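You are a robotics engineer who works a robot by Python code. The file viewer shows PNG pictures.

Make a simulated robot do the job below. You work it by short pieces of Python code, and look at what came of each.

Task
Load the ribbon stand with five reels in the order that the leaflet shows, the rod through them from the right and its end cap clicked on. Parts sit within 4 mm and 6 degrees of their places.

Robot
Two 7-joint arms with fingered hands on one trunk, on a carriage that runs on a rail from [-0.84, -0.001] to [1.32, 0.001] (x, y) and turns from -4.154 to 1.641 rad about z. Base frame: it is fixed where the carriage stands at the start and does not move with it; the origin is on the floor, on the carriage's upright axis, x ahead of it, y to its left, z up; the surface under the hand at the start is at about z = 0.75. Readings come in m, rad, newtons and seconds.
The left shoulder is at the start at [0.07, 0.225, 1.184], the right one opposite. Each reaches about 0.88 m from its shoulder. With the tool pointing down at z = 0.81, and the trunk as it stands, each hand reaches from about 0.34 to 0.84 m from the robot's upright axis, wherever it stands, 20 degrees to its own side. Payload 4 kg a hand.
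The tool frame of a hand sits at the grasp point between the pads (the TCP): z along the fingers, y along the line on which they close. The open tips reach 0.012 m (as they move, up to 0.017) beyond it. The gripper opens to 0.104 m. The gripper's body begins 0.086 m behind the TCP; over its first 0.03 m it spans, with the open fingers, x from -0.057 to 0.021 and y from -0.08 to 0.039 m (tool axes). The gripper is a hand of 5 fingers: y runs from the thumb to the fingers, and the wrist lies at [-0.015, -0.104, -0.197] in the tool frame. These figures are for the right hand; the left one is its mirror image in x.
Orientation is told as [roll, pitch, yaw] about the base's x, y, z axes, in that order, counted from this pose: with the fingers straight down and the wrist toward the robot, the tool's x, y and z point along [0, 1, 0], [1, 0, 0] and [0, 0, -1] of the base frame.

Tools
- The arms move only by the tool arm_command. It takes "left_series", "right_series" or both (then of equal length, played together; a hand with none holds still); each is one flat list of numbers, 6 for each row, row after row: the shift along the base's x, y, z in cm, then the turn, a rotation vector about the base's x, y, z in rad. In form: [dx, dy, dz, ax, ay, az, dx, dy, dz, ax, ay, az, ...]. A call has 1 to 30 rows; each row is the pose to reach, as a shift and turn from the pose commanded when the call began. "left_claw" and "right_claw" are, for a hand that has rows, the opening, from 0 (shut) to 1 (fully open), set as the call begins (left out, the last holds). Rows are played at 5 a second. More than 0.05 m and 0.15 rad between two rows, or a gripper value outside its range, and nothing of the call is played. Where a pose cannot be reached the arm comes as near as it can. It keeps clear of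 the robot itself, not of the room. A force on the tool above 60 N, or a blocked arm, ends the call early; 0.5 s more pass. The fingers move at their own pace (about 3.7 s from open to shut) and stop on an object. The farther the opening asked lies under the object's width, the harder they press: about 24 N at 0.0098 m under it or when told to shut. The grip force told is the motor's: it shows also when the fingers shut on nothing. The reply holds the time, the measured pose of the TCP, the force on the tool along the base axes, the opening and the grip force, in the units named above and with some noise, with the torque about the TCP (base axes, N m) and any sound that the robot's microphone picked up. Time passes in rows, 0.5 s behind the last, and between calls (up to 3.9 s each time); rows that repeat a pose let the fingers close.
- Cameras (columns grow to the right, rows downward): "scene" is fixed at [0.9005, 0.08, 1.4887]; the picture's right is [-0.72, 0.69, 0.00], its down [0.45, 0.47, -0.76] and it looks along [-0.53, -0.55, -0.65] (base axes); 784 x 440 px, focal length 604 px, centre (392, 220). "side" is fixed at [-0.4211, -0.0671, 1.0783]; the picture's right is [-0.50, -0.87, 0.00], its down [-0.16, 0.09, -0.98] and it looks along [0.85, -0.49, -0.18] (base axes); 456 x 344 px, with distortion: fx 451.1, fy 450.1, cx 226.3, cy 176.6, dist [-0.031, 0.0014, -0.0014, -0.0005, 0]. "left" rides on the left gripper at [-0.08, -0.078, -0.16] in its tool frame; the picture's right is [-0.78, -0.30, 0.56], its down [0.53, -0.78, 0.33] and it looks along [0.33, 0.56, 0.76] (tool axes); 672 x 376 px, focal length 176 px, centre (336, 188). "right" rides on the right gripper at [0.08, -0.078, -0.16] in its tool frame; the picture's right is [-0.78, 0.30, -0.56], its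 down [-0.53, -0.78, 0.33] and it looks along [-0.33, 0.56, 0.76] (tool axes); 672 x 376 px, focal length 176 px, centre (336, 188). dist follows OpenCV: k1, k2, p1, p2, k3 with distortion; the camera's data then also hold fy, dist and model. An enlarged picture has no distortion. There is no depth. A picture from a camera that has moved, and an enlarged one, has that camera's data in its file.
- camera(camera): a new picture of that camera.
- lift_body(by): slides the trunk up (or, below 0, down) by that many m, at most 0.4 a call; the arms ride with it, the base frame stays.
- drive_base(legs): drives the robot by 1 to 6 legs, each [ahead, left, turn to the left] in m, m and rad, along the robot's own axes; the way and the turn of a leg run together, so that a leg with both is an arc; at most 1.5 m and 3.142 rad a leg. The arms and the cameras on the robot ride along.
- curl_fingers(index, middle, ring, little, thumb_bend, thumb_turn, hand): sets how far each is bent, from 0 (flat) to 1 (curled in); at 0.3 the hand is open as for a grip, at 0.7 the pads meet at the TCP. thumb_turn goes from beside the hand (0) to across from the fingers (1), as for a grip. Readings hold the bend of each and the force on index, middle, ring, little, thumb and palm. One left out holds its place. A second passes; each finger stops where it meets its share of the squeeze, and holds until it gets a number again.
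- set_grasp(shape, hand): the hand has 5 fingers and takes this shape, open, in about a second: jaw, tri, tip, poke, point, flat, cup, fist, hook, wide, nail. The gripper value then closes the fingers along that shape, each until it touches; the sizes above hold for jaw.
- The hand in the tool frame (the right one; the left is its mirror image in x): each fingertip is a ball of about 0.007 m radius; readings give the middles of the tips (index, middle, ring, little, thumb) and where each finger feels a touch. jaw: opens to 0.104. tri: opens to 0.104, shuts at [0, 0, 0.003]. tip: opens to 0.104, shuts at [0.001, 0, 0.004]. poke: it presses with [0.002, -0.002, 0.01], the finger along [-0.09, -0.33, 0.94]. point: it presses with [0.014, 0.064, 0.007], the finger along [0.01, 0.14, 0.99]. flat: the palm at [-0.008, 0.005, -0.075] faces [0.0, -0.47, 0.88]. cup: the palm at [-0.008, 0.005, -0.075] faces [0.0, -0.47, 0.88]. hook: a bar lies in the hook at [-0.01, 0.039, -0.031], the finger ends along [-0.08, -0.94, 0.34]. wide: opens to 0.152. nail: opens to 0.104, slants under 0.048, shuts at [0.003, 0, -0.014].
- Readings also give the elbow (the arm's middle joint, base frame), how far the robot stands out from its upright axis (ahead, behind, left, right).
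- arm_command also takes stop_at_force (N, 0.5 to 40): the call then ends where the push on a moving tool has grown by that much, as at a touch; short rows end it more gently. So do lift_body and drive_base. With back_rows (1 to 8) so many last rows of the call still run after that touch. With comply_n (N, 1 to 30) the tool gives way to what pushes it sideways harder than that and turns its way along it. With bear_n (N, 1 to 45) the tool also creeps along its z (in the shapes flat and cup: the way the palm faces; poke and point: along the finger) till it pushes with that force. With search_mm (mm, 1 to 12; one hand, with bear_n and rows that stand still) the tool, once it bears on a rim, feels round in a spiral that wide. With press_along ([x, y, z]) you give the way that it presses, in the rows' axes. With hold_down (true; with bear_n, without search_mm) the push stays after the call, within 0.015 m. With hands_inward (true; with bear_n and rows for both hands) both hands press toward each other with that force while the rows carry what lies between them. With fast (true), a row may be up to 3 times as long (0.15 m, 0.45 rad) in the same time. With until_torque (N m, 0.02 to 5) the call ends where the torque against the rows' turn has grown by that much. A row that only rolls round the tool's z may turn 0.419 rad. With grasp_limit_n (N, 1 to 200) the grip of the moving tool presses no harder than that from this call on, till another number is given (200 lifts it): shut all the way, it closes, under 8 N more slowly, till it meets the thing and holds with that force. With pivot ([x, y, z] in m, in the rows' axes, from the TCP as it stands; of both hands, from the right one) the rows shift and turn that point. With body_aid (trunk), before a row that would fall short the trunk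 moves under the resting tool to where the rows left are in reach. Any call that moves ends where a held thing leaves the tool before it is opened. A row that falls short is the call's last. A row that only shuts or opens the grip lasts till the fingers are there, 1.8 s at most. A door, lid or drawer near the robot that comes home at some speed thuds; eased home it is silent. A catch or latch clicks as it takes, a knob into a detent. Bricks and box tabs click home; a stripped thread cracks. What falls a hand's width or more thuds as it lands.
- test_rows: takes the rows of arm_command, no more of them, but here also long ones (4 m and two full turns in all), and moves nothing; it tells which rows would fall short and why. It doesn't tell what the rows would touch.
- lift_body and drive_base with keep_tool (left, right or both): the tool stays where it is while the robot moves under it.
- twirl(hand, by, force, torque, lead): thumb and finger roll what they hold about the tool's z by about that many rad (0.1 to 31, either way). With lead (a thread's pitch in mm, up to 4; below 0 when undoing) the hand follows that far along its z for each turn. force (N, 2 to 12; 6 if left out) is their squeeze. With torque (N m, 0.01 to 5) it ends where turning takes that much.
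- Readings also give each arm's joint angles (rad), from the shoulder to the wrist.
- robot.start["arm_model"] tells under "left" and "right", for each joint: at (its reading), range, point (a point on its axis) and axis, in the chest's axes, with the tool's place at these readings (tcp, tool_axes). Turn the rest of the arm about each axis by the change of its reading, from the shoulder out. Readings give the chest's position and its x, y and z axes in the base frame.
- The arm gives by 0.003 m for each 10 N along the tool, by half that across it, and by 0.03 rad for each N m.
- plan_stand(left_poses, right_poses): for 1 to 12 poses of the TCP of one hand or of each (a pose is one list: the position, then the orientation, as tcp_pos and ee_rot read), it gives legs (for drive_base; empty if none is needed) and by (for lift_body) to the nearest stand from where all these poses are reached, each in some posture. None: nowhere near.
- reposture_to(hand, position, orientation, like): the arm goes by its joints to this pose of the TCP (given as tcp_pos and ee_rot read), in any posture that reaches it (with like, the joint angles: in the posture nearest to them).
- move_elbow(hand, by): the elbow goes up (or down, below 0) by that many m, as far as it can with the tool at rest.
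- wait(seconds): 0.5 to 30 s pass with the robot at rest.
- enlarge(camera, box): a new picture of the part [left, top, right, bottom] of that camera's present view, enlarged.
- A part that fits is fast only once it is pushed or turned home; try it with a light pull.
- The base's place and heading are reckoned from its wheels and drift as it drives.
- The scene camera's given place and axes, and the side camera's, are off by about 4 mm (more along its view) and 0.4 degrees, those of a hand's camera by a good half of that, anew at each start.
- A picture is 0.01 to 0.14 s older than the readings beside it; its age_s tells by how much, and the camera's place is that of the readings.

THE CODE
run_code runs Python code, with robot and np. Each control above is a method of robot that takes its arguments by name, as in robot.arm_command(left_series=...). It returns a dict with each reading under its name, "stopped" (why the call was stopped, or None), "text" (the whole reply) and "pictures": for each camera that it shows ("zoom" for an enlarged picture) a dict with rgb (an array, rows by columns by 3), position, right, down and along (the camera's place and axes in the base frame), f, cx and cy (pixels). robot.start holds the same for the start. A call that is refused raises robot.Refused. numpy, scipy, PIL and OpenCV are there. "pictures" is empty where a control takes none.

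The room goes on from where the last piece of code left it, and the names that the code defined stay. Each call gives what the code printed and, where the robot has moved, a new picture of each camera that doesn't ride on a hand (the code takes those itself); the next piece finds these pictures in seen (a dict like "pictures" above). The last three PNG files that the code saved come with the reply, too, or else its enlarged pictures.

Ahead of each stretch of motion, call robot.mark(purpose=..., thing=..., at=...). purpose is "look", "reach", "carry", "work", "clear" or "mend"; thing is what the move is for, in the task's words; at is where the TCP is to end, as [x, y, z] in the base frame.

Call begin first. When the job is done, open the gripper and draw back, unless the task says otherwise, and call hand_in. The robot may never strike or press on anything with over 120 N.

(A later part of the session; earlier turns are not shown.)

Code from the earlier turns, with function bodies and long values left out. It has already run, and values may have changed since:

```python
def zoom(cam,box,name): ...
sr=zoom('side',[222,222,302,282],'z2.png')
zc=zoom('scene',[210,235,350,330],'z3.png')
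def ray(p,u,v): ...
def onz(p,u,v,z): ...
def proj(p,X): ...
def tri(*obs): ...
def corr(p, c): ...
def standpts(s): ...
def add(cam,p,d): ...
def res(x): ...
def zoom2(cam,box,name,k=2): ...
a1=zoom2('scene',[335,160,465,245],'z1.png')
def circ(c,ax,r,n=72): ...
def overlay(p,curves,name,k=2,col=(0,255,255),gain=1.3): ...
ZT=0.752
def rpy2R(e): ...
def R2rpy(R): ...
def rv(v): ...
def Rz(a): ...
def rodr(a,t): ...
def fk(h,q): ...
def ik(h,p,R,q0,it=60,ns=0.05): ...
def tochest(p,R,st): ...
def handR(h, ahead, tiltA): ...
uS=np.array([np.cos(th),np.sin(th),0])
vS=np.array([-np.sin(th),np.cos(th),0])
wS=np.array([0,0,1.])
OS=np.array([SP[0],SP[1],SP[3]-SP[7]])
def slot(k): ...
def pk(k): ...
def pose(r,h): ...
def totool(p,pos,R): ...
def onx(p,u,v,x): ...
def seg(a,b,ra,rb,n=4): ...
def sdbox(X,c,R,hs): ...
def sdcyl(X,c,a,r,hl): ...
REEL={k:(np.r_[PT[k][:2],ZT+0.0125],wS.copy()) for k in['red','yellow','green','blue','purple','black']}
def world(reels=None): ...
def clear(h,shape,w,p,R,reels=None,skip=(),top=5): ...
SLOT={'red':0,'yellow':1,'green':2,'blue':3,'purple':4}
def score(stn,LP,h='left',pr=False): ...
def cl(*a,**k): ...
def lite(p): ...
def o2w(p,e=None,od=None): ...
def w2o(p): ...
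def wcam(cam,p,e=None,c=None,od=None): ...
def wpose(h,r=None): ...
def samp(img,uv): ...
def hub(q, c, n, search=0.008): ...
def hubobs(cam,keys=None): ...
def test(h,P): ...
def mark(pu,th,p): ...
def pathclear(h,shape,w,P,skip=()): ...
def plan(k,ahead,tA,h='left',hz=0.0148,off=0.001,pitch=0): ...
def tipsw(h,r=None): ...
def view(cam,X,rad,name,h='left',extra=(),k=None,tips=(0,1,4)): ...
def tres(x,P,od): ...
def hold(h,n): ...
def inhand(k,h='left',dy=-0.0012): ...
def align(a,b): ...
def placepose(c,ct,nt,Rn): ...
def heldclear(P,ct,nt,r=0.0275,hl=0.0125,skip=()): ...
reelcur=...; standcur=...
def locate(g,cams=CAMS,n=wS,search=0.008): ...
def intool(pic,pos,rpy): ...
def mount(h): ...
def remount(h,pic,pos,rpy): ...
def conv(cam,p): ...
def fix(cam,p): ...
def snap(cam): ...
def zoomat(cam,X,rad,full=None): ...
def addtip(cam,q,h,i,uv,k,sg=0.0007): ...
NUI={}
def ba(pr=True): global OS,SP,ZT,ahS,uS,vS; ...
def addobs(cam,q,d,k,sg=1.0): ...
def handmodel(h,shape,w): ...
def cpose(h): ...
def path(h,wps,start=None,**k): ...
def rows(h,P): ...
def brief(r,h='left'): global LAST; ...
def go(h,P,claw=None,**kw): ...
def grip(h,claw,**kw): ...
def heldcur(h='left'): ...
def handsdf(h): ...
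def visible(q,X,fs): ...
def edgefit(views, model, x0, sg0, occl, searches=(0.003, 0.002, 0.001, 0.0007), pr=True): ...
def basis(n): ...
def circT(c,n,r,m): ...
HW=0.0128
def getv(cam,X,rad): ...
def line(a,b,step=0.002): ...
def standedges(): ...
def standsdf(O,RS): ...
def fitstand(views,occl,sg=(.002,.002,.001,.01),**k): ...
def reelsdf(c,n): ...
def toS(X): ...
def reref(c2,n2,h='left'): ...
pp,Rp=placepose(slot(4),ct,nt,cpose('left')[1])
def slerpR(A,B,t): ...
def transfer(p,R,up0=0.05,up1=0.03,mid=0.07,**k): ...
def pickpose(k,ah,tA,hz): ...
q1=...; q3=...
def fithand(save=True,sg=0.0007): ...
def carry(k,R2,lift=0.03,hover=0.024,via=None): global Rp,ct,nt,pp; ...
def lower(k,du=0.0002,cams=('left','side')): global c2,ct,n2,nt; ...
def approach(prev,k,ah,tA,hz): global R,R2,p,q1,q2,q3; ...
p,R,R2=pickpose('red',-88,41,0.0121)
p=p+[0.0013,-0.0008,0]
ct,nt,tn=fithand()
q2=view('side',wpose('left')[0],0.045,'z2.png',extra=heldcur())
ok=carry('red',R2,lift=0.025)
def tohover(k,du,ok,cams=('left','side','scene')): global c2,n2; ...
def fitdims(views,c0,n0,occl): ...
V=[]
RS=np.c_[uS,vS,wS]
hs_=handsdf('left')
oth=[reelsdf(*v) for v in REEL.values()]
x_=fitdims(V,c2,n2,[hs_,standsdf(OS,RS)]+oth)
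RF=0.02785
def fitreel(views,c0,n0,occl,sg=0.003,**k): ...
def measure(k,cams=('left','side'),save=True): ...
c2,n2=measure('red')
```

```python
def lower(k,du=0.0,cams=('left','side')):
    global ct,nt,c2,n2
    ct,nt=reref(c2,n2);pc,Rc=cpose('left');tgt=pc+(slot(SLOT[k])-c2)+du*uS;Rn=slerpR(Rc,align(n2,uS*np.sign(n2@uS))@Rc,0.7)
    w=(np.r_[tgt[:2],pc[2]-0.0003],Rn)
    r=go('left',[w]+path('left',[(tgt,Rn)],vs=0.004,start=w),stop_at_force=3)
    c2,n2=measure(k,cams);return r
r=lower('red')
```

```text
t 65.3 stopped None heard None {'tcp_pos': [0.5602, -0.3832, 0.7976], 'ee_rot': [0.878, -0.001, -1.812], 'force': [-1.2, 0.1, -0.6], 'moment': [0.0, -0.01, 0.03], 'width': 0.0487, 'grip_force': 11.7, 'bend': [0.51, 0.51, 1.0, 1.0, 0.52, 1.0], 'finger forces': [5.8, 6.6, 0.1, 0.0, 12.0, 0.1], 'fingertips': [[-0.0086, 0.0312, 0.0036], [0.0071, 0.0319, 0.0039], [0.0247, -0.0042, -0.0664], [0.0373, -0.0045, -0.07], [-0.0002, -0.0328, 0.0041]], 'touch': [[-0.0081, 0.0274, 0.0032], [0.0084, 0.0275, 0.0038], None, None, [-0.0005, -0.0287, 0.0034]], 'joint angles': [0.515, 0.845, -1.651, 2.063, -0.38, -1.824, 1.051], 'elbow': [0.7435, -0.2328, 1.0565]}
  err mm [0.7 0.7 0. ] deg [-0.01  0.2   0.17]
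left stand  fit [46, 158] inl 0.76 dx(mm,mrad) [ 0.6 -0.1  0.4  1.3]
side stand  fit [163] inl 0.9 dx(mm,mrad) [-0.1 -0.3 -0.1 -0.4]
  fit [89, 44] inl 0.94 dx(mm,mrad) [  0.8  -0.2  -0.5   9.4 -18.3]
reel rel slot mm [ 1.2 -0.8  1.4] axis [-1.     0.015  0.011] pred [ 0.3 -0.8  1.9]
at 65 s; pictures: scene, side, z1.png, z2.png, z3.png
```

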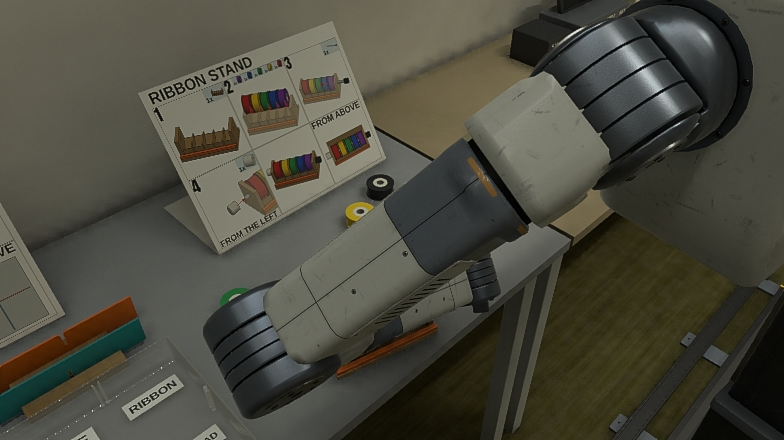

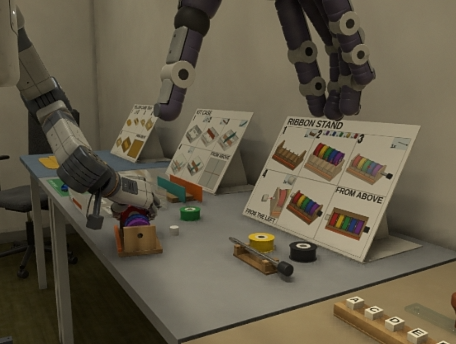

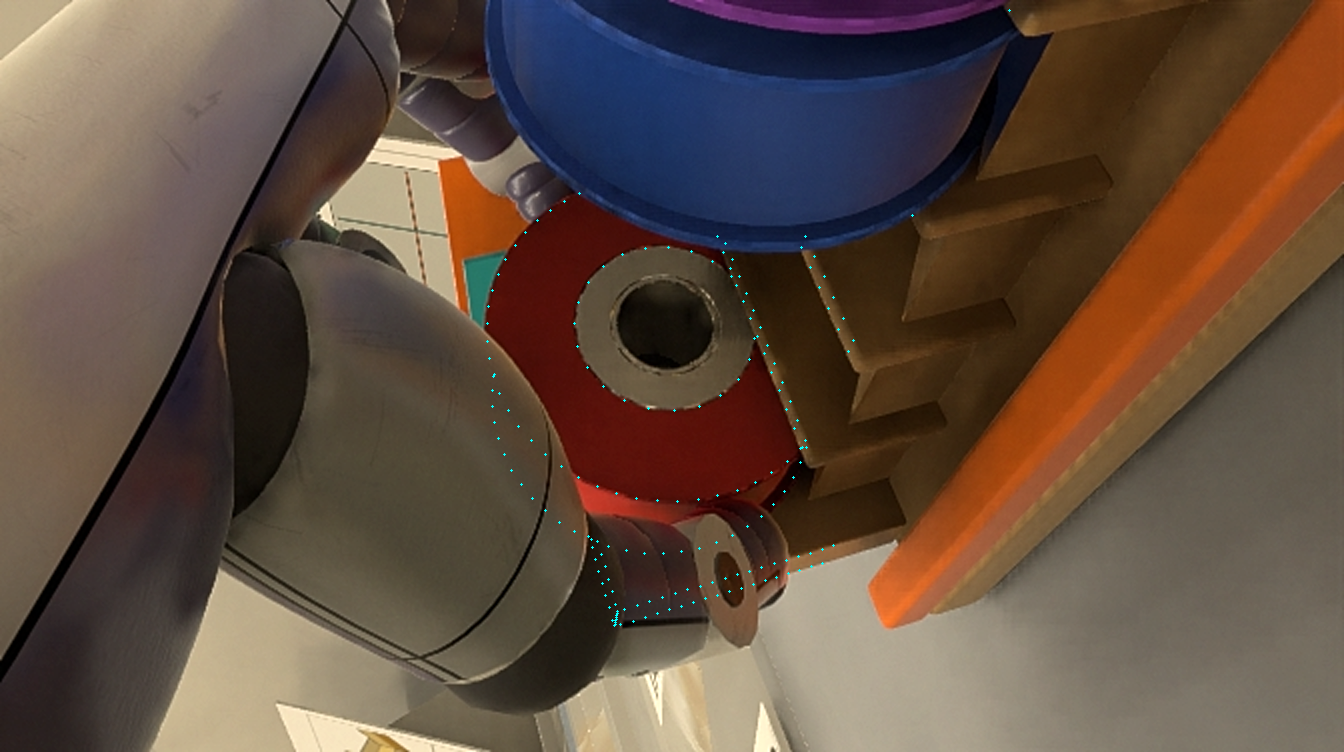

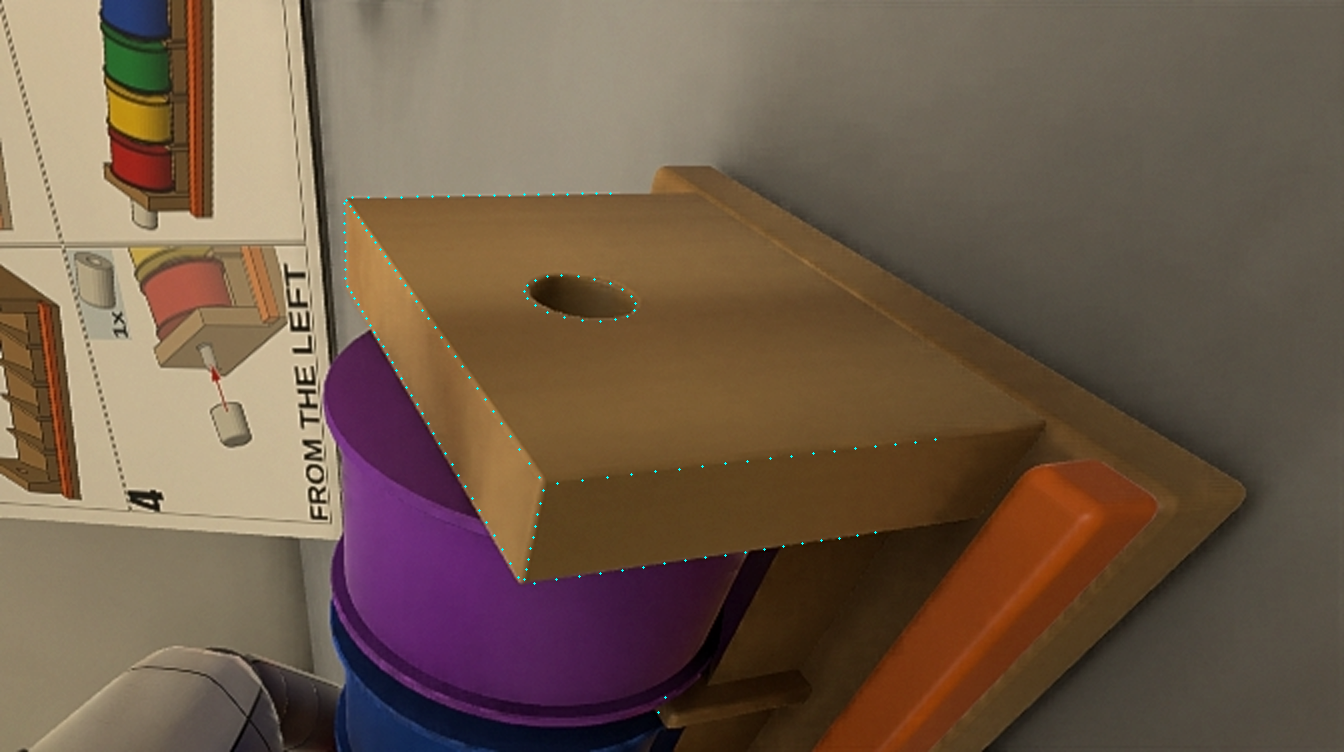

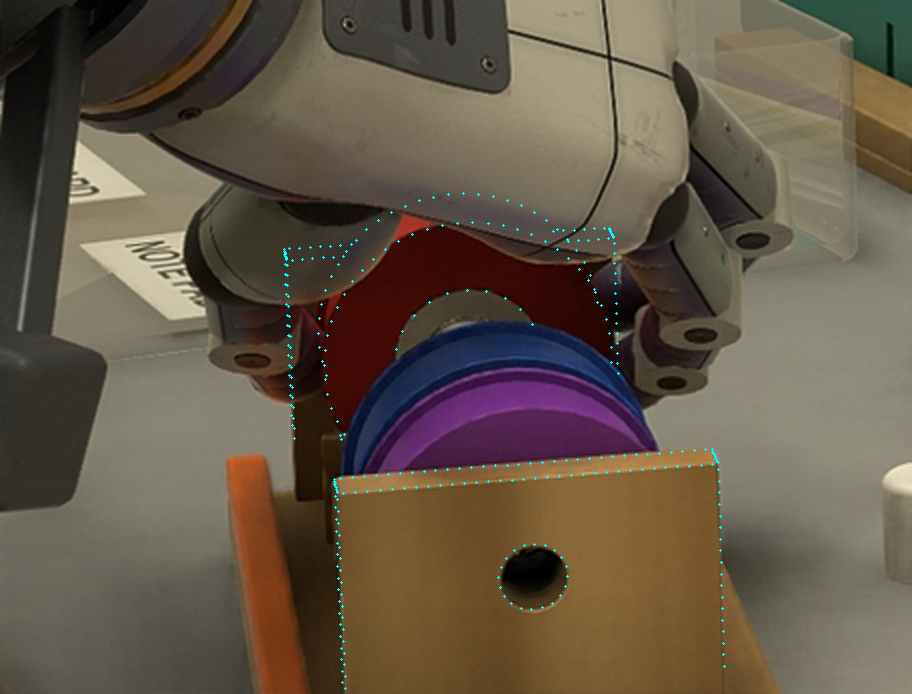

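```python
def approach(prev,k,ah,tA,hz):
    global p,R,R2,q1,q2,q3
    REEL[prev]=(slot(SLOT[prev]),uS.copy())
    p,R,R2=pickpose(k,ah,tA,hz)
    P=transfer(p,R);c_=pathclear('left','tri',0.07,P);print(len(P),c_);t=test('left',P+[(p,R)])
    if 'every row is in reach' in t['text'] and c_[0][0]>3:
        pc,Rc=cpose('left');mark('clear',prev+' reel',pc+[0,0,0.04]);r=go('left',[(pc+np.clip(slot(SLOT[prev])-c2,-0.002,0.002),Rc)],claw=0.68)
        mark('reach',k+' reel',p);r=go('left',transfer(p,R))
        hubobs('left',[k]);ba(False);print(list(NUI.items())[-1])
        cur=reelcur(*REEL[k]);X=wpose('left')[0]-[0,0,0.015]
        q2=view('side',X,0.06,'z2.png',extra=cur);q3=view('left',X,0.06,'z3.png',extra=cur)
approach('red','yellow',-120,42,0.0125)
q1=view('scene',OS,0.08,'z1.png',extra=reelcur(*REEL['red'])+standcur())
```

```text
14 [(9.3, 'wallL', 'midtip', 0), (10.5, 'red', 'thtip', 0), (13.2, 'yellow', 'midtip', 13), (18.3, 'rod', 'thtip', 13), (21.2, 'div', 'idxtip', 0)]
15 rows: every row is in reach
left fingertips at the last pose, as now bent (base frame): [[0.314, -0.612, 0.77], [0.325, -0.619, 0.758], [0.394, -0.618, 0.799], [0.405, -0.623, 0.794], [0.353, -0.56, 0.765]]
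t 66.0 stopped None heard None {'tcp_pos': [0.5606, -0.3815, 0.7951], 'ee_rot': [0.878, -0.001, -1.812], 'force': [0.4, -0.3, -0.4], 'moment': [0.01, 0.0, 0.0], 'width': 0.0602, 'grip_force': 0.1, 'bend': [0.47, 0.47, 1.0, 1.0, 0.47, 1.0], 'finger forces': [0.0, 0.0, 0.0, 0.1, 0.0, 0.0], 'fingertips': [[-0.0098, 0.038, 0.0042], [0.0079, 0.0376, 0.0042], [0.0256, -0.0046, -0.0646], [0.0373, -0.0045, -0.07], [-0.0004, -0.039, 0.0038]], 'joint angles': [0.511, 0.84, -1.651, 2.059, -0.382, -1.826, 1.052], 'elbow': [0.7393, -0.2358, 1.0564]}
  err mm [ 2.1  1.3 -1.1] deg [-0.01  0.2   0.17]
t 69.4 stopped None heard None {'tcp_pos': [0.3383, -0.5877, 0.7982], 'ee_rot': [-0.732, -0.003, -2.097], 'force': [0.0, 0.8, -0.1], 'moment': [-0.04, 0.03, 0.05], 'width': 0.0719, 'grip_force': 0.1, 'bend': [0.43, 0.43, 0.95, 0.96, 0.42, 0.99], 'finger forces': [0.0, 0.0, 0.0, 0.1, 0.0, 0.1], 'fingertips': [[-0.0089, 0.0419, 0.0032], [0.0076, 0.0426, 0.0038], [0.0249, -0.0072, -0.0547], [0.0363, -0.0081, -0.0624], [-0.0008, -0.0435, 0.0026]], 'joint angles': [0.717, 0.574, -1.093, 1.114, 1.92, -0.658, -0.309], 'elbow': [0.6636, -0.3111, 1.0508]}
  err mm [0.9 2.5 1.2] deg [-0.18  0.03 -0.07]
left yellow [ 0.  -0.7  0. ] 13.91
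(('left', 0.3383, -0.5877, 0.7982), array([-0.    ,  0.0005, -0.0001]))
at 69 s; pictures: scene, side, z2.png, z3.png, z1.png
```

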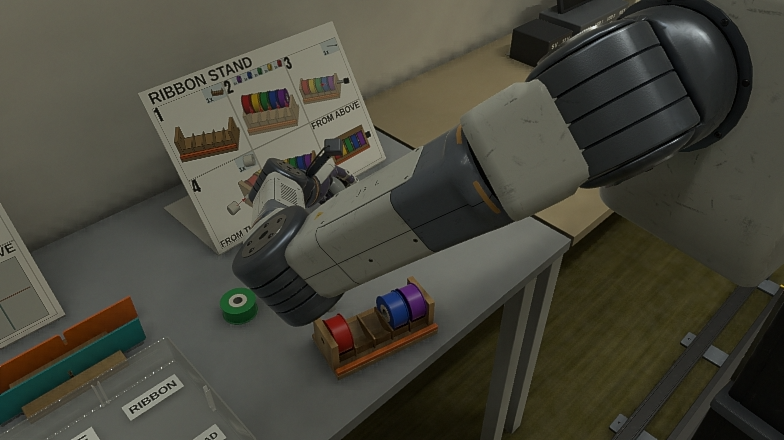

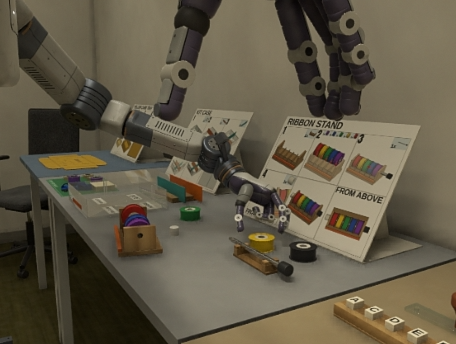

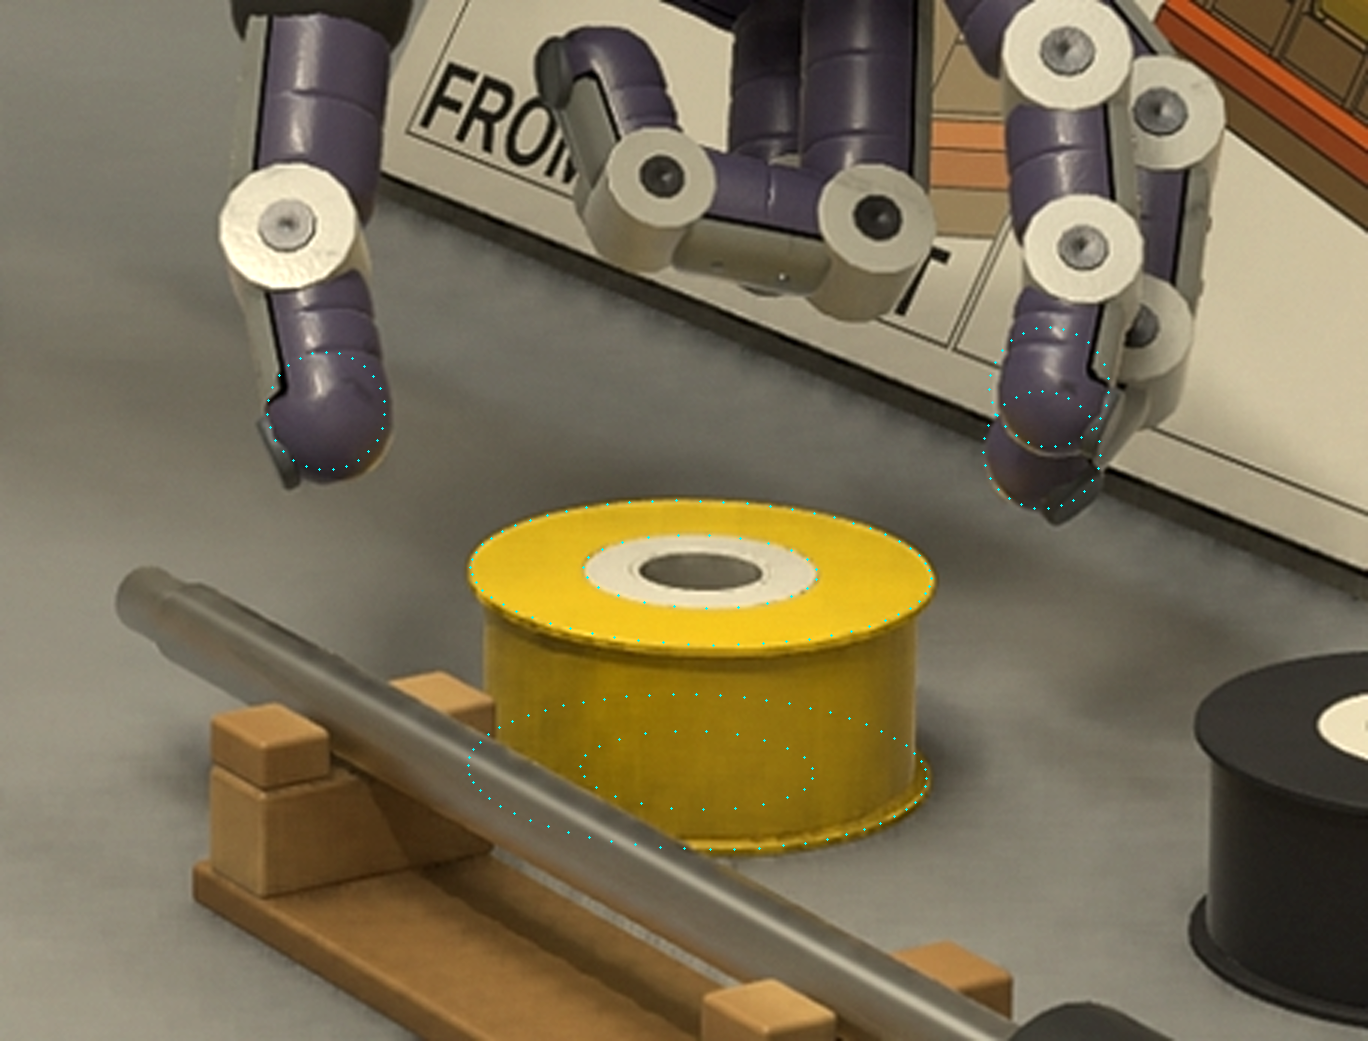

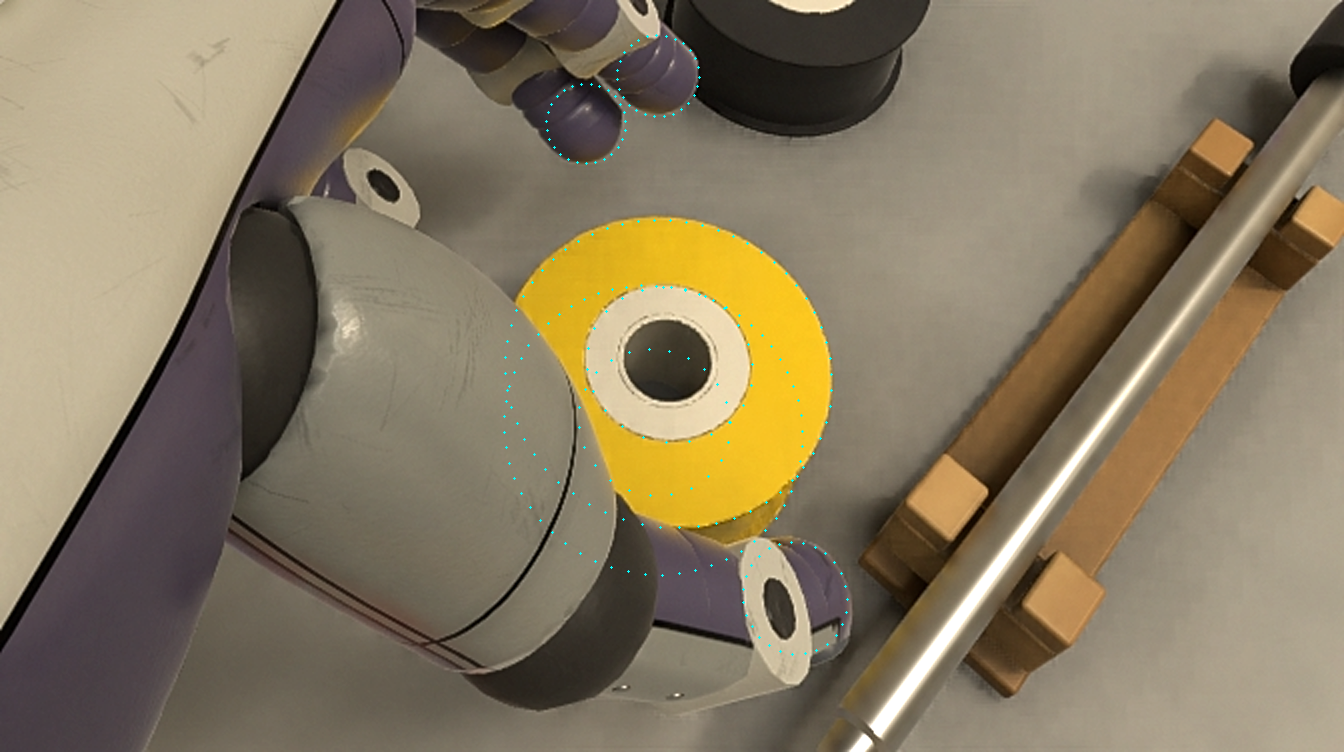

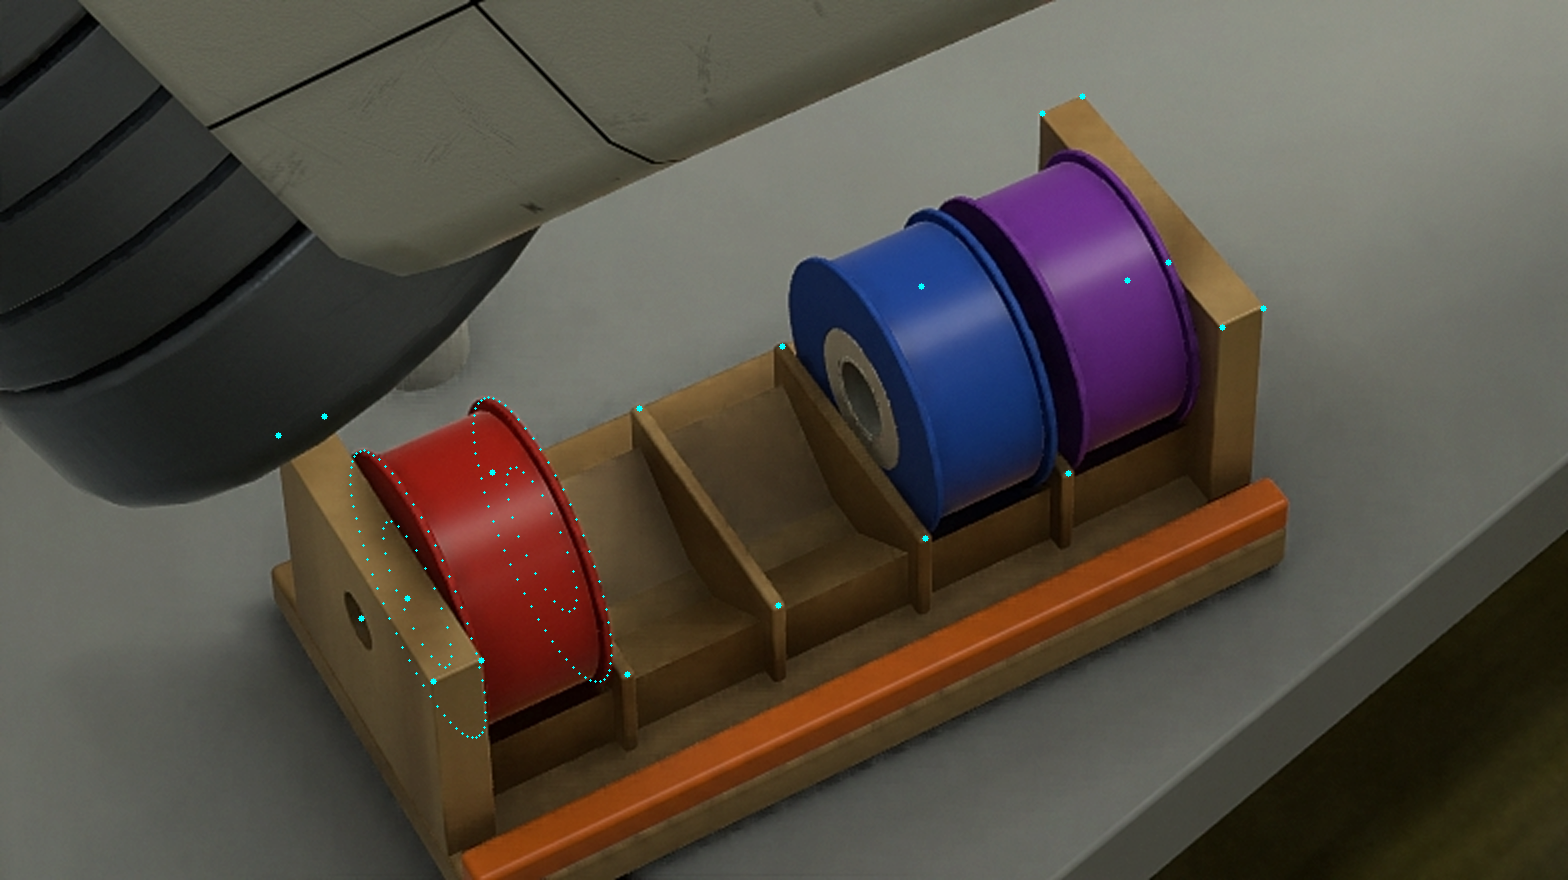

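```python
p,R,R2=pickpose('yellow',-120,42,0.0125);p=p+[-0.0003,-0.0017,0]
r=go('left',path('left',[(p,R)],vs=0.012))
r=grip('left',0.0,grasp_limit_n=12)
ct,nt=inhand('yellow',dy=0);ct,nt,tn=fithand()
if abs(tn).max()<0.0082:
    ok=carry('yellow',R2,lift=0.032)
    tohover('yellow',-0.0005,ok,('left','side'))
```

```text
t 70.7 stopped None heard None {'tcp_pos': [0.3381, -0.5915, 0.7679], 'ee_rot': [-0.729, -0.001, -2.098], 'force': [-0.2, -0.1, -0.7], 'moment': [0.0, 0.0, -0.03], 'width': 0.0719, 'grip_force': 0.1, 'bend': [0.43, 0.43, 0.95, 0.96, 0.42, 0.99], 'finger forces': [0.0, 0.0, 0.0, 0.0, 0.0, 0.0], 'fingertips': [[-0.0089, 0.0419, 0.0032], [0.0076, 0.0426, 0.0038], [0.0249, -0.0072, -0.0547], [0.0363, -0.0081, -0.0624], [-0.0008, -0.0435, 0.0026]], 'joint angles': [0.689, 0.497, -1.045, 0.977, 1.951, -0.686, -0.436], 'elbow': [0.6429, -0.3099, 1.0382]}
  err mm [1.  0.5 0.9] deg [-0.17 -0.17 -0.13]
t 72.7 stopped None heard None {'tcp_pos': [0.3382, -0.5916, 0.7678], 'ee_rot': [-0.729, -0.001, -2.098], 'force': [-0.4, 0.2, -0.2], 'mean force': [-0.02, -0.13, -0.03], 'moment': [0.01, 0.01, 0.02], 'width': 0.0473, 'grip_force': 12.2, 'bend': [0.52, 0.52, 0.99, 1.0, 0.5, 1.0], 'finger forces': [6.1, 5.8, 0.0, 0.0, 11.8, 0.0], 'fingertips': [[-0.0092, 0.03, 0.0044], [0.0097, 0.0297, 0.0037], [0.0249, -0.0074, -0.0609], [0.0358, -0.0075, -0.0674], [0.0005, -0.0351, 0.0035]], 'touch': [[-0.009, 0.0251, 0.0043], [0.0079, 0.0243, 0.0043], None, None, [-0.0007, -0.0297, 0.0036]], 'joint angles': [0.689, 0.499, -1.045, 0.977, 1.95, -0.684, -0.435], 'elbow': [0.6429, -0.3099, 1.0382]}
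  err mm [1.1 0.4 0.8] deg [-0.17 -0.17 -0.13]
  fit [126] inl 0.99 dx(mm,mrad) [-1.1  0.6  0.8  4.   4. ]
ct [ 0.0006 -0.0022  0.0034] nt [-0.6691  0.0049 -0.7431] tips n [ 6.  -6.2 -0.2] e [-8.   6.5 -0.2]
t 74.0 stopped None heard None {'tcp_pos': [0.3388, -0.5912, 0.7992], 'ee_rot': [-0.734, 0.001, -2.094], 'force': [-0.7, 0.1, -0.7], 'moment': [0.05, 0.02, 0.02], 'width': 0.0483, 'grip_force': 11.9, 'bend': [0.52, 0.52, 1.0, 1.0, 0.51, 1.0], 'finger forces': [6.2, 6.0, 0.1, 0.0, 12.2, 0.0], 'fingertips': [[-0.0092, 0.03, 0.0044], [0.0097, 0.0297, 0.0037], [0.025, -0.0045, -0.0661], [0.0375, -0.0067, -0.0712], [0.0005, -0.0351, 0.0035]], 'touch': [[-0.008, 0.0255, 0.0038], [0.0081, 0.0263, 0.0049], None, None, [-0.0013, -0.0295, 0.0025]], 'joint angles': [0.73, 0.569, -1.098, 1.1, 1.934, -0.663, -0.316], 'elbow': [0.6602, -0.3129, 1.0574]}
  err mm [1.7 0.8 0.2] deg [0.08 0.02 0.1 ]
  fit [125] inl 1.0 dx(mm,mrad) [  0.   -0.1   0.2 -30.4  -6.3]
ct [ 0.0007 -0.0019  0.0033] nt [-0.6462 -0.0009 -0.7632] tips n [ 5.5 -6.2 -0. ] e [-8.3  6.6 -0.3]
grip ok True place [(3.7, 'div', 'idxtip'), (4.5, 'blue', 'thumb'), (7.6, 'red', 'midtip'), (12.5, 'base', 'idxtip'), (12.6, 'purple', 'palm')]
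23 [(14.3, 'red', 'midtip', 22), (18.7, 'blue', 'idx', 22), (19.9, 'div', 'idxtip', 22), (22.3, 'rod', 'thtip', 3), (31.0, 'cradle', 'thtip', 0)] [(5.1, 'div', 22), (6.5, 'red', 22), (11.4, 'rod', 6), (14.9, 'blue', 18)]
24 rows: every row is in reach
left fingertips at the last pose, as now bent (base frame): [[0.52, -0.405, 0.787], [0.531, -0.408, 0.8], [0.497, -0.365, 0.858], [0.502, -0.364, 0.87], [0.54, -0.343, 0.794]]
t 78.9 stopped None heard None {'tcp_pos': [0.5296, -0.3784, 0.8187], 'ee_rot': [0.869, -0.001, -1.814], 'force': [-0.4, 0.8, 0.3], 'moment': [0.02, 0.0, -0.02], 'width': 0.0483, 'grip_force': 12.0, 'bend': [0.52, 0.52, 1.0, 1.0, 0.51, 1.0], 'finger forces': [6.1, 6.1, 0.1, 0.0, 12.1, 0.1], 'fingertips': [[-0.0092, 0.03, 0.0044], [0.0097, 0.0297, 0.0037], [0.025, -0.0045, -0.0661], [0.0375, -0.0067, -0.0712], [0.0, -0.0339, 0.0028]], 'touch': [[-0.0075, 0.026, 0.0044], [0.0076, 0.0262, 0.0056], None, None, [-0.0008, -0.0288, 0.0034]], 'joint angles': [0.714, 0.754, -1.848, 2.117, -0.243, -1.967, 1.14], 'elbow': [0.7178, -0.2813, 1.0658]}
  err mm [ 0.9 -1.2  0.5] deg [-0.07 -0.03 -0.31]
left stand  fit [105, 157] inl 0.82 dx(mm,mrad) [1.4 0.1 0.2 2. ]
side stand  fit [181] inl 0.91 dx(mm,mrad) [-0.  -0.2 -0.2  0.1]
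  fit [98, 81] inl 0.81 dx(mm,mrad) [ -0.2  -0.6  -0.5 -20.1 -16.6]
reel rel slot mm [ 0.7 -1.6 21.9] axis [-1.    -0.002  0.024] pred [ 0.7 -0.9 22.5]
at 79 s; pictures: scene, side, z1.png, z2.png, z3.png
```

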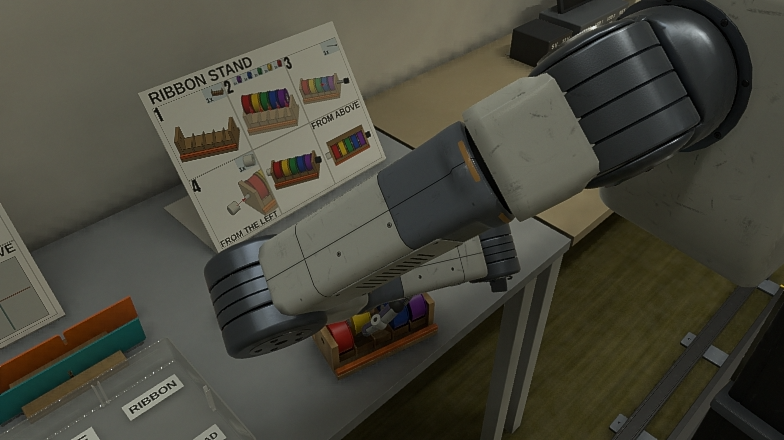

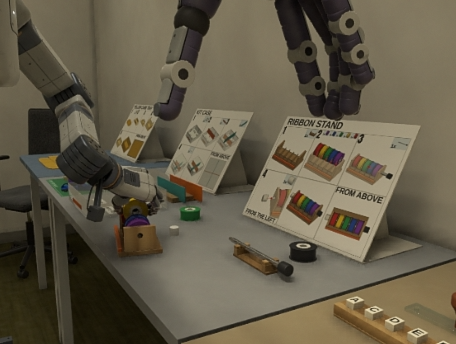

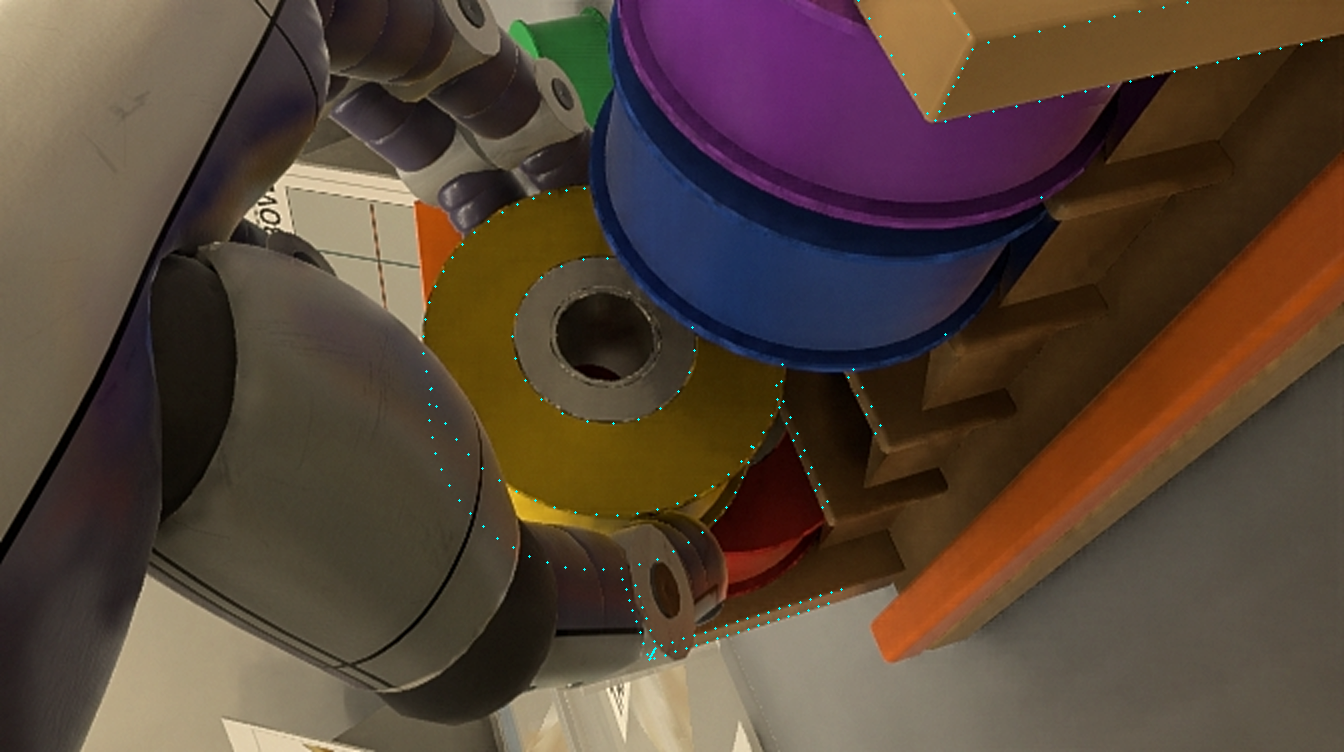

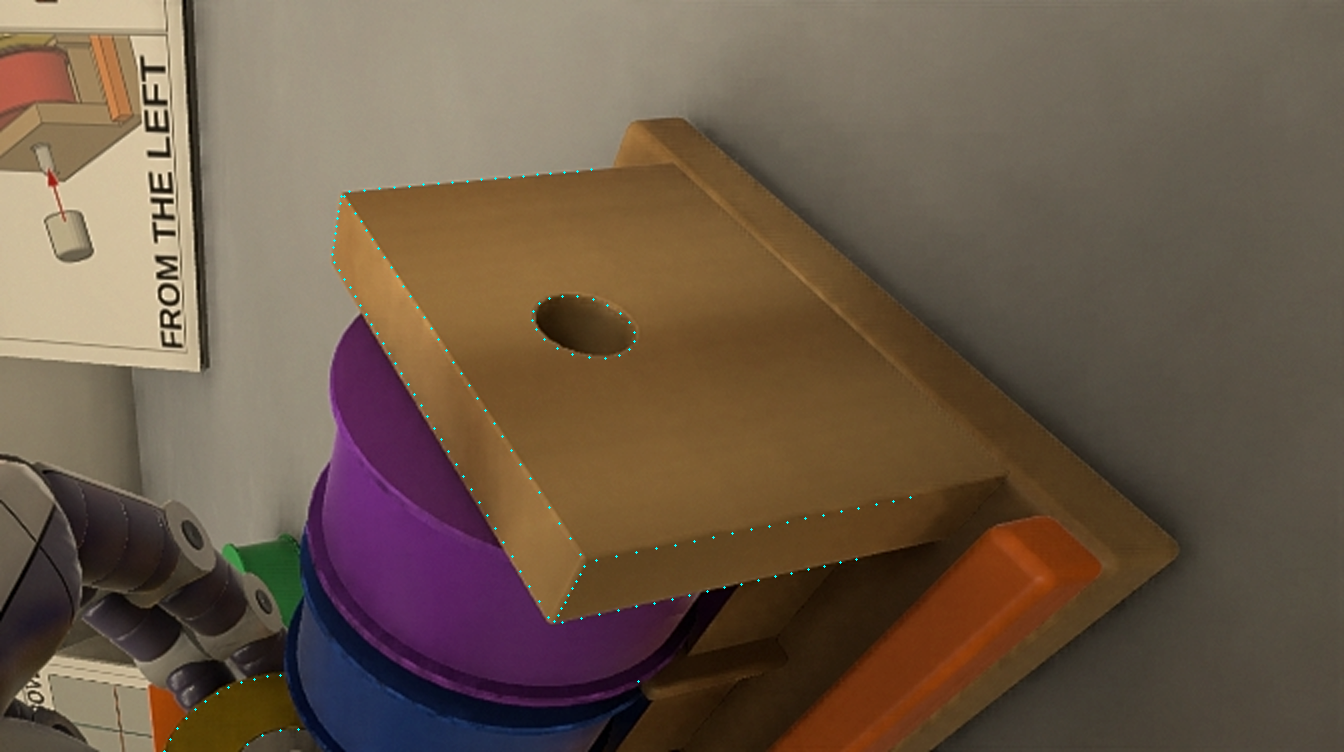

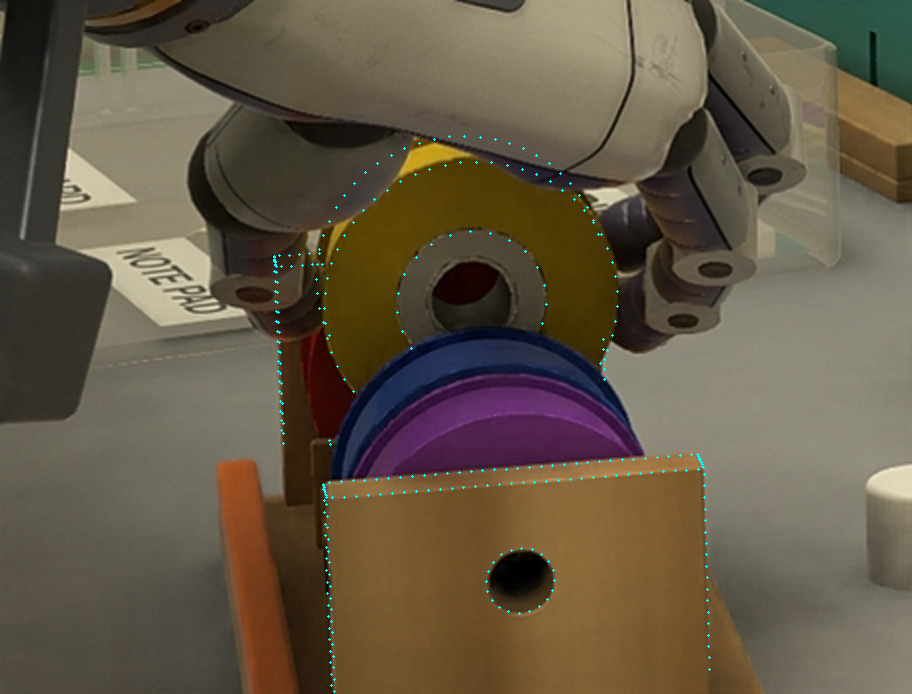

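```python
q1=view('scene',c2,0.05,'z1.png',extra=[circ(c2+s*n2,n2,RF,80) for s in(-HW,HW)]+standcur())
```

```text
at 79 s; pictures: z1.png
```

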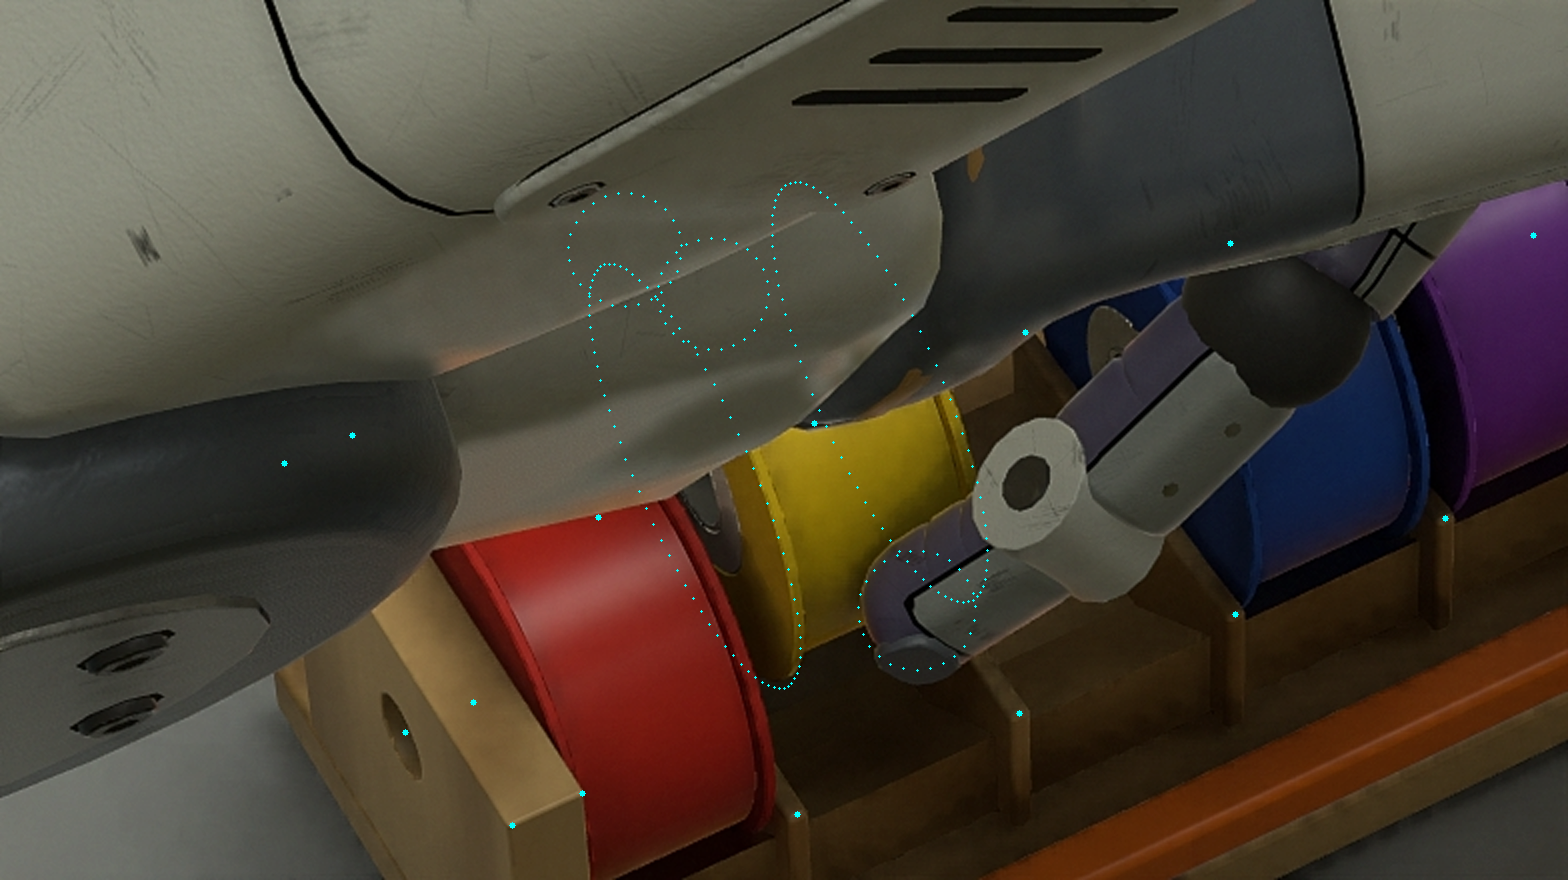

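```python
n2=n2-0.01*wS;n2/=np.linalg.norm(n2)
r=lower('yellow',du=-0.0003)
q1=view('scene',c2,0.05,'z2.png',extra=[circ(c2+s*n2,n2,RF,80) for s in(-HW,HW)]+standcur())
```

```text
t 80.4 stopped stopped in row 5 (left hand): the force on the tool changed by as much as was asked; the commanded pose now lies on the row's line, as far along as the tool got heard None {'tcp_pos': [0.5291, -0.375, 0.8111], 'ee_rot': [0.876, -0.004, -1.816], 'force': [-0.6, -0.5, -0.2], 'moment': [0.03, 0.0, -0.02], 'width': 0.0481, 'grip_force': 11.7, 'bend': [0.52, 0.52, 1.0, 1.0, 0.51, 1.0], 'finger forces': [6.2, 6.2, 0.1, 0.0, 11.9, 0.1], 'fingertips': [[-0.0092, 0.03, 0.0044], [0.0097, 0.0297, 0.0037], [0.025, -0.0045, -0.0661], [0.0375, -0.0067, -0.0712], [0.0, -0.0339, 0.0028]], 'touch': [[-0.0074, 0.0262, 0.0027], [0.0085, 0.0261, 0.0047], None, None, [0.001, -0.0291, 0.003]], 'joint angles': [0.698, 0.742, -1.852, 2.098, -0.258, -1.969, 1.145], 'elbow': [0.7151, -0.2789, 1.06]}
  err mm [ 1.   0.5 14.8] deg [-0.19  0.18 -0.36]
left stand  fit [37, 66] inl 0.83 dx(mm,mrad) [-3.4  0.8  1.7 -3. ]
side stand  fit [170] inl 0.89 dx(mm,mrad) [-0.  -0.3 -0.1 -0.1]
  fit [71, 44] inl 0.72 dx(mm,mrad) [  7.7  -4.7  -1.   -0.4 -70.4]
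reel rel slot mm [ 8.  -1.1 13.4] axis [-0.997  0.04   0.065] pred [-0.6  1.6 14.4]
at 80 s; pictures: scene, side, z1.png, z3.png, z2.png
```

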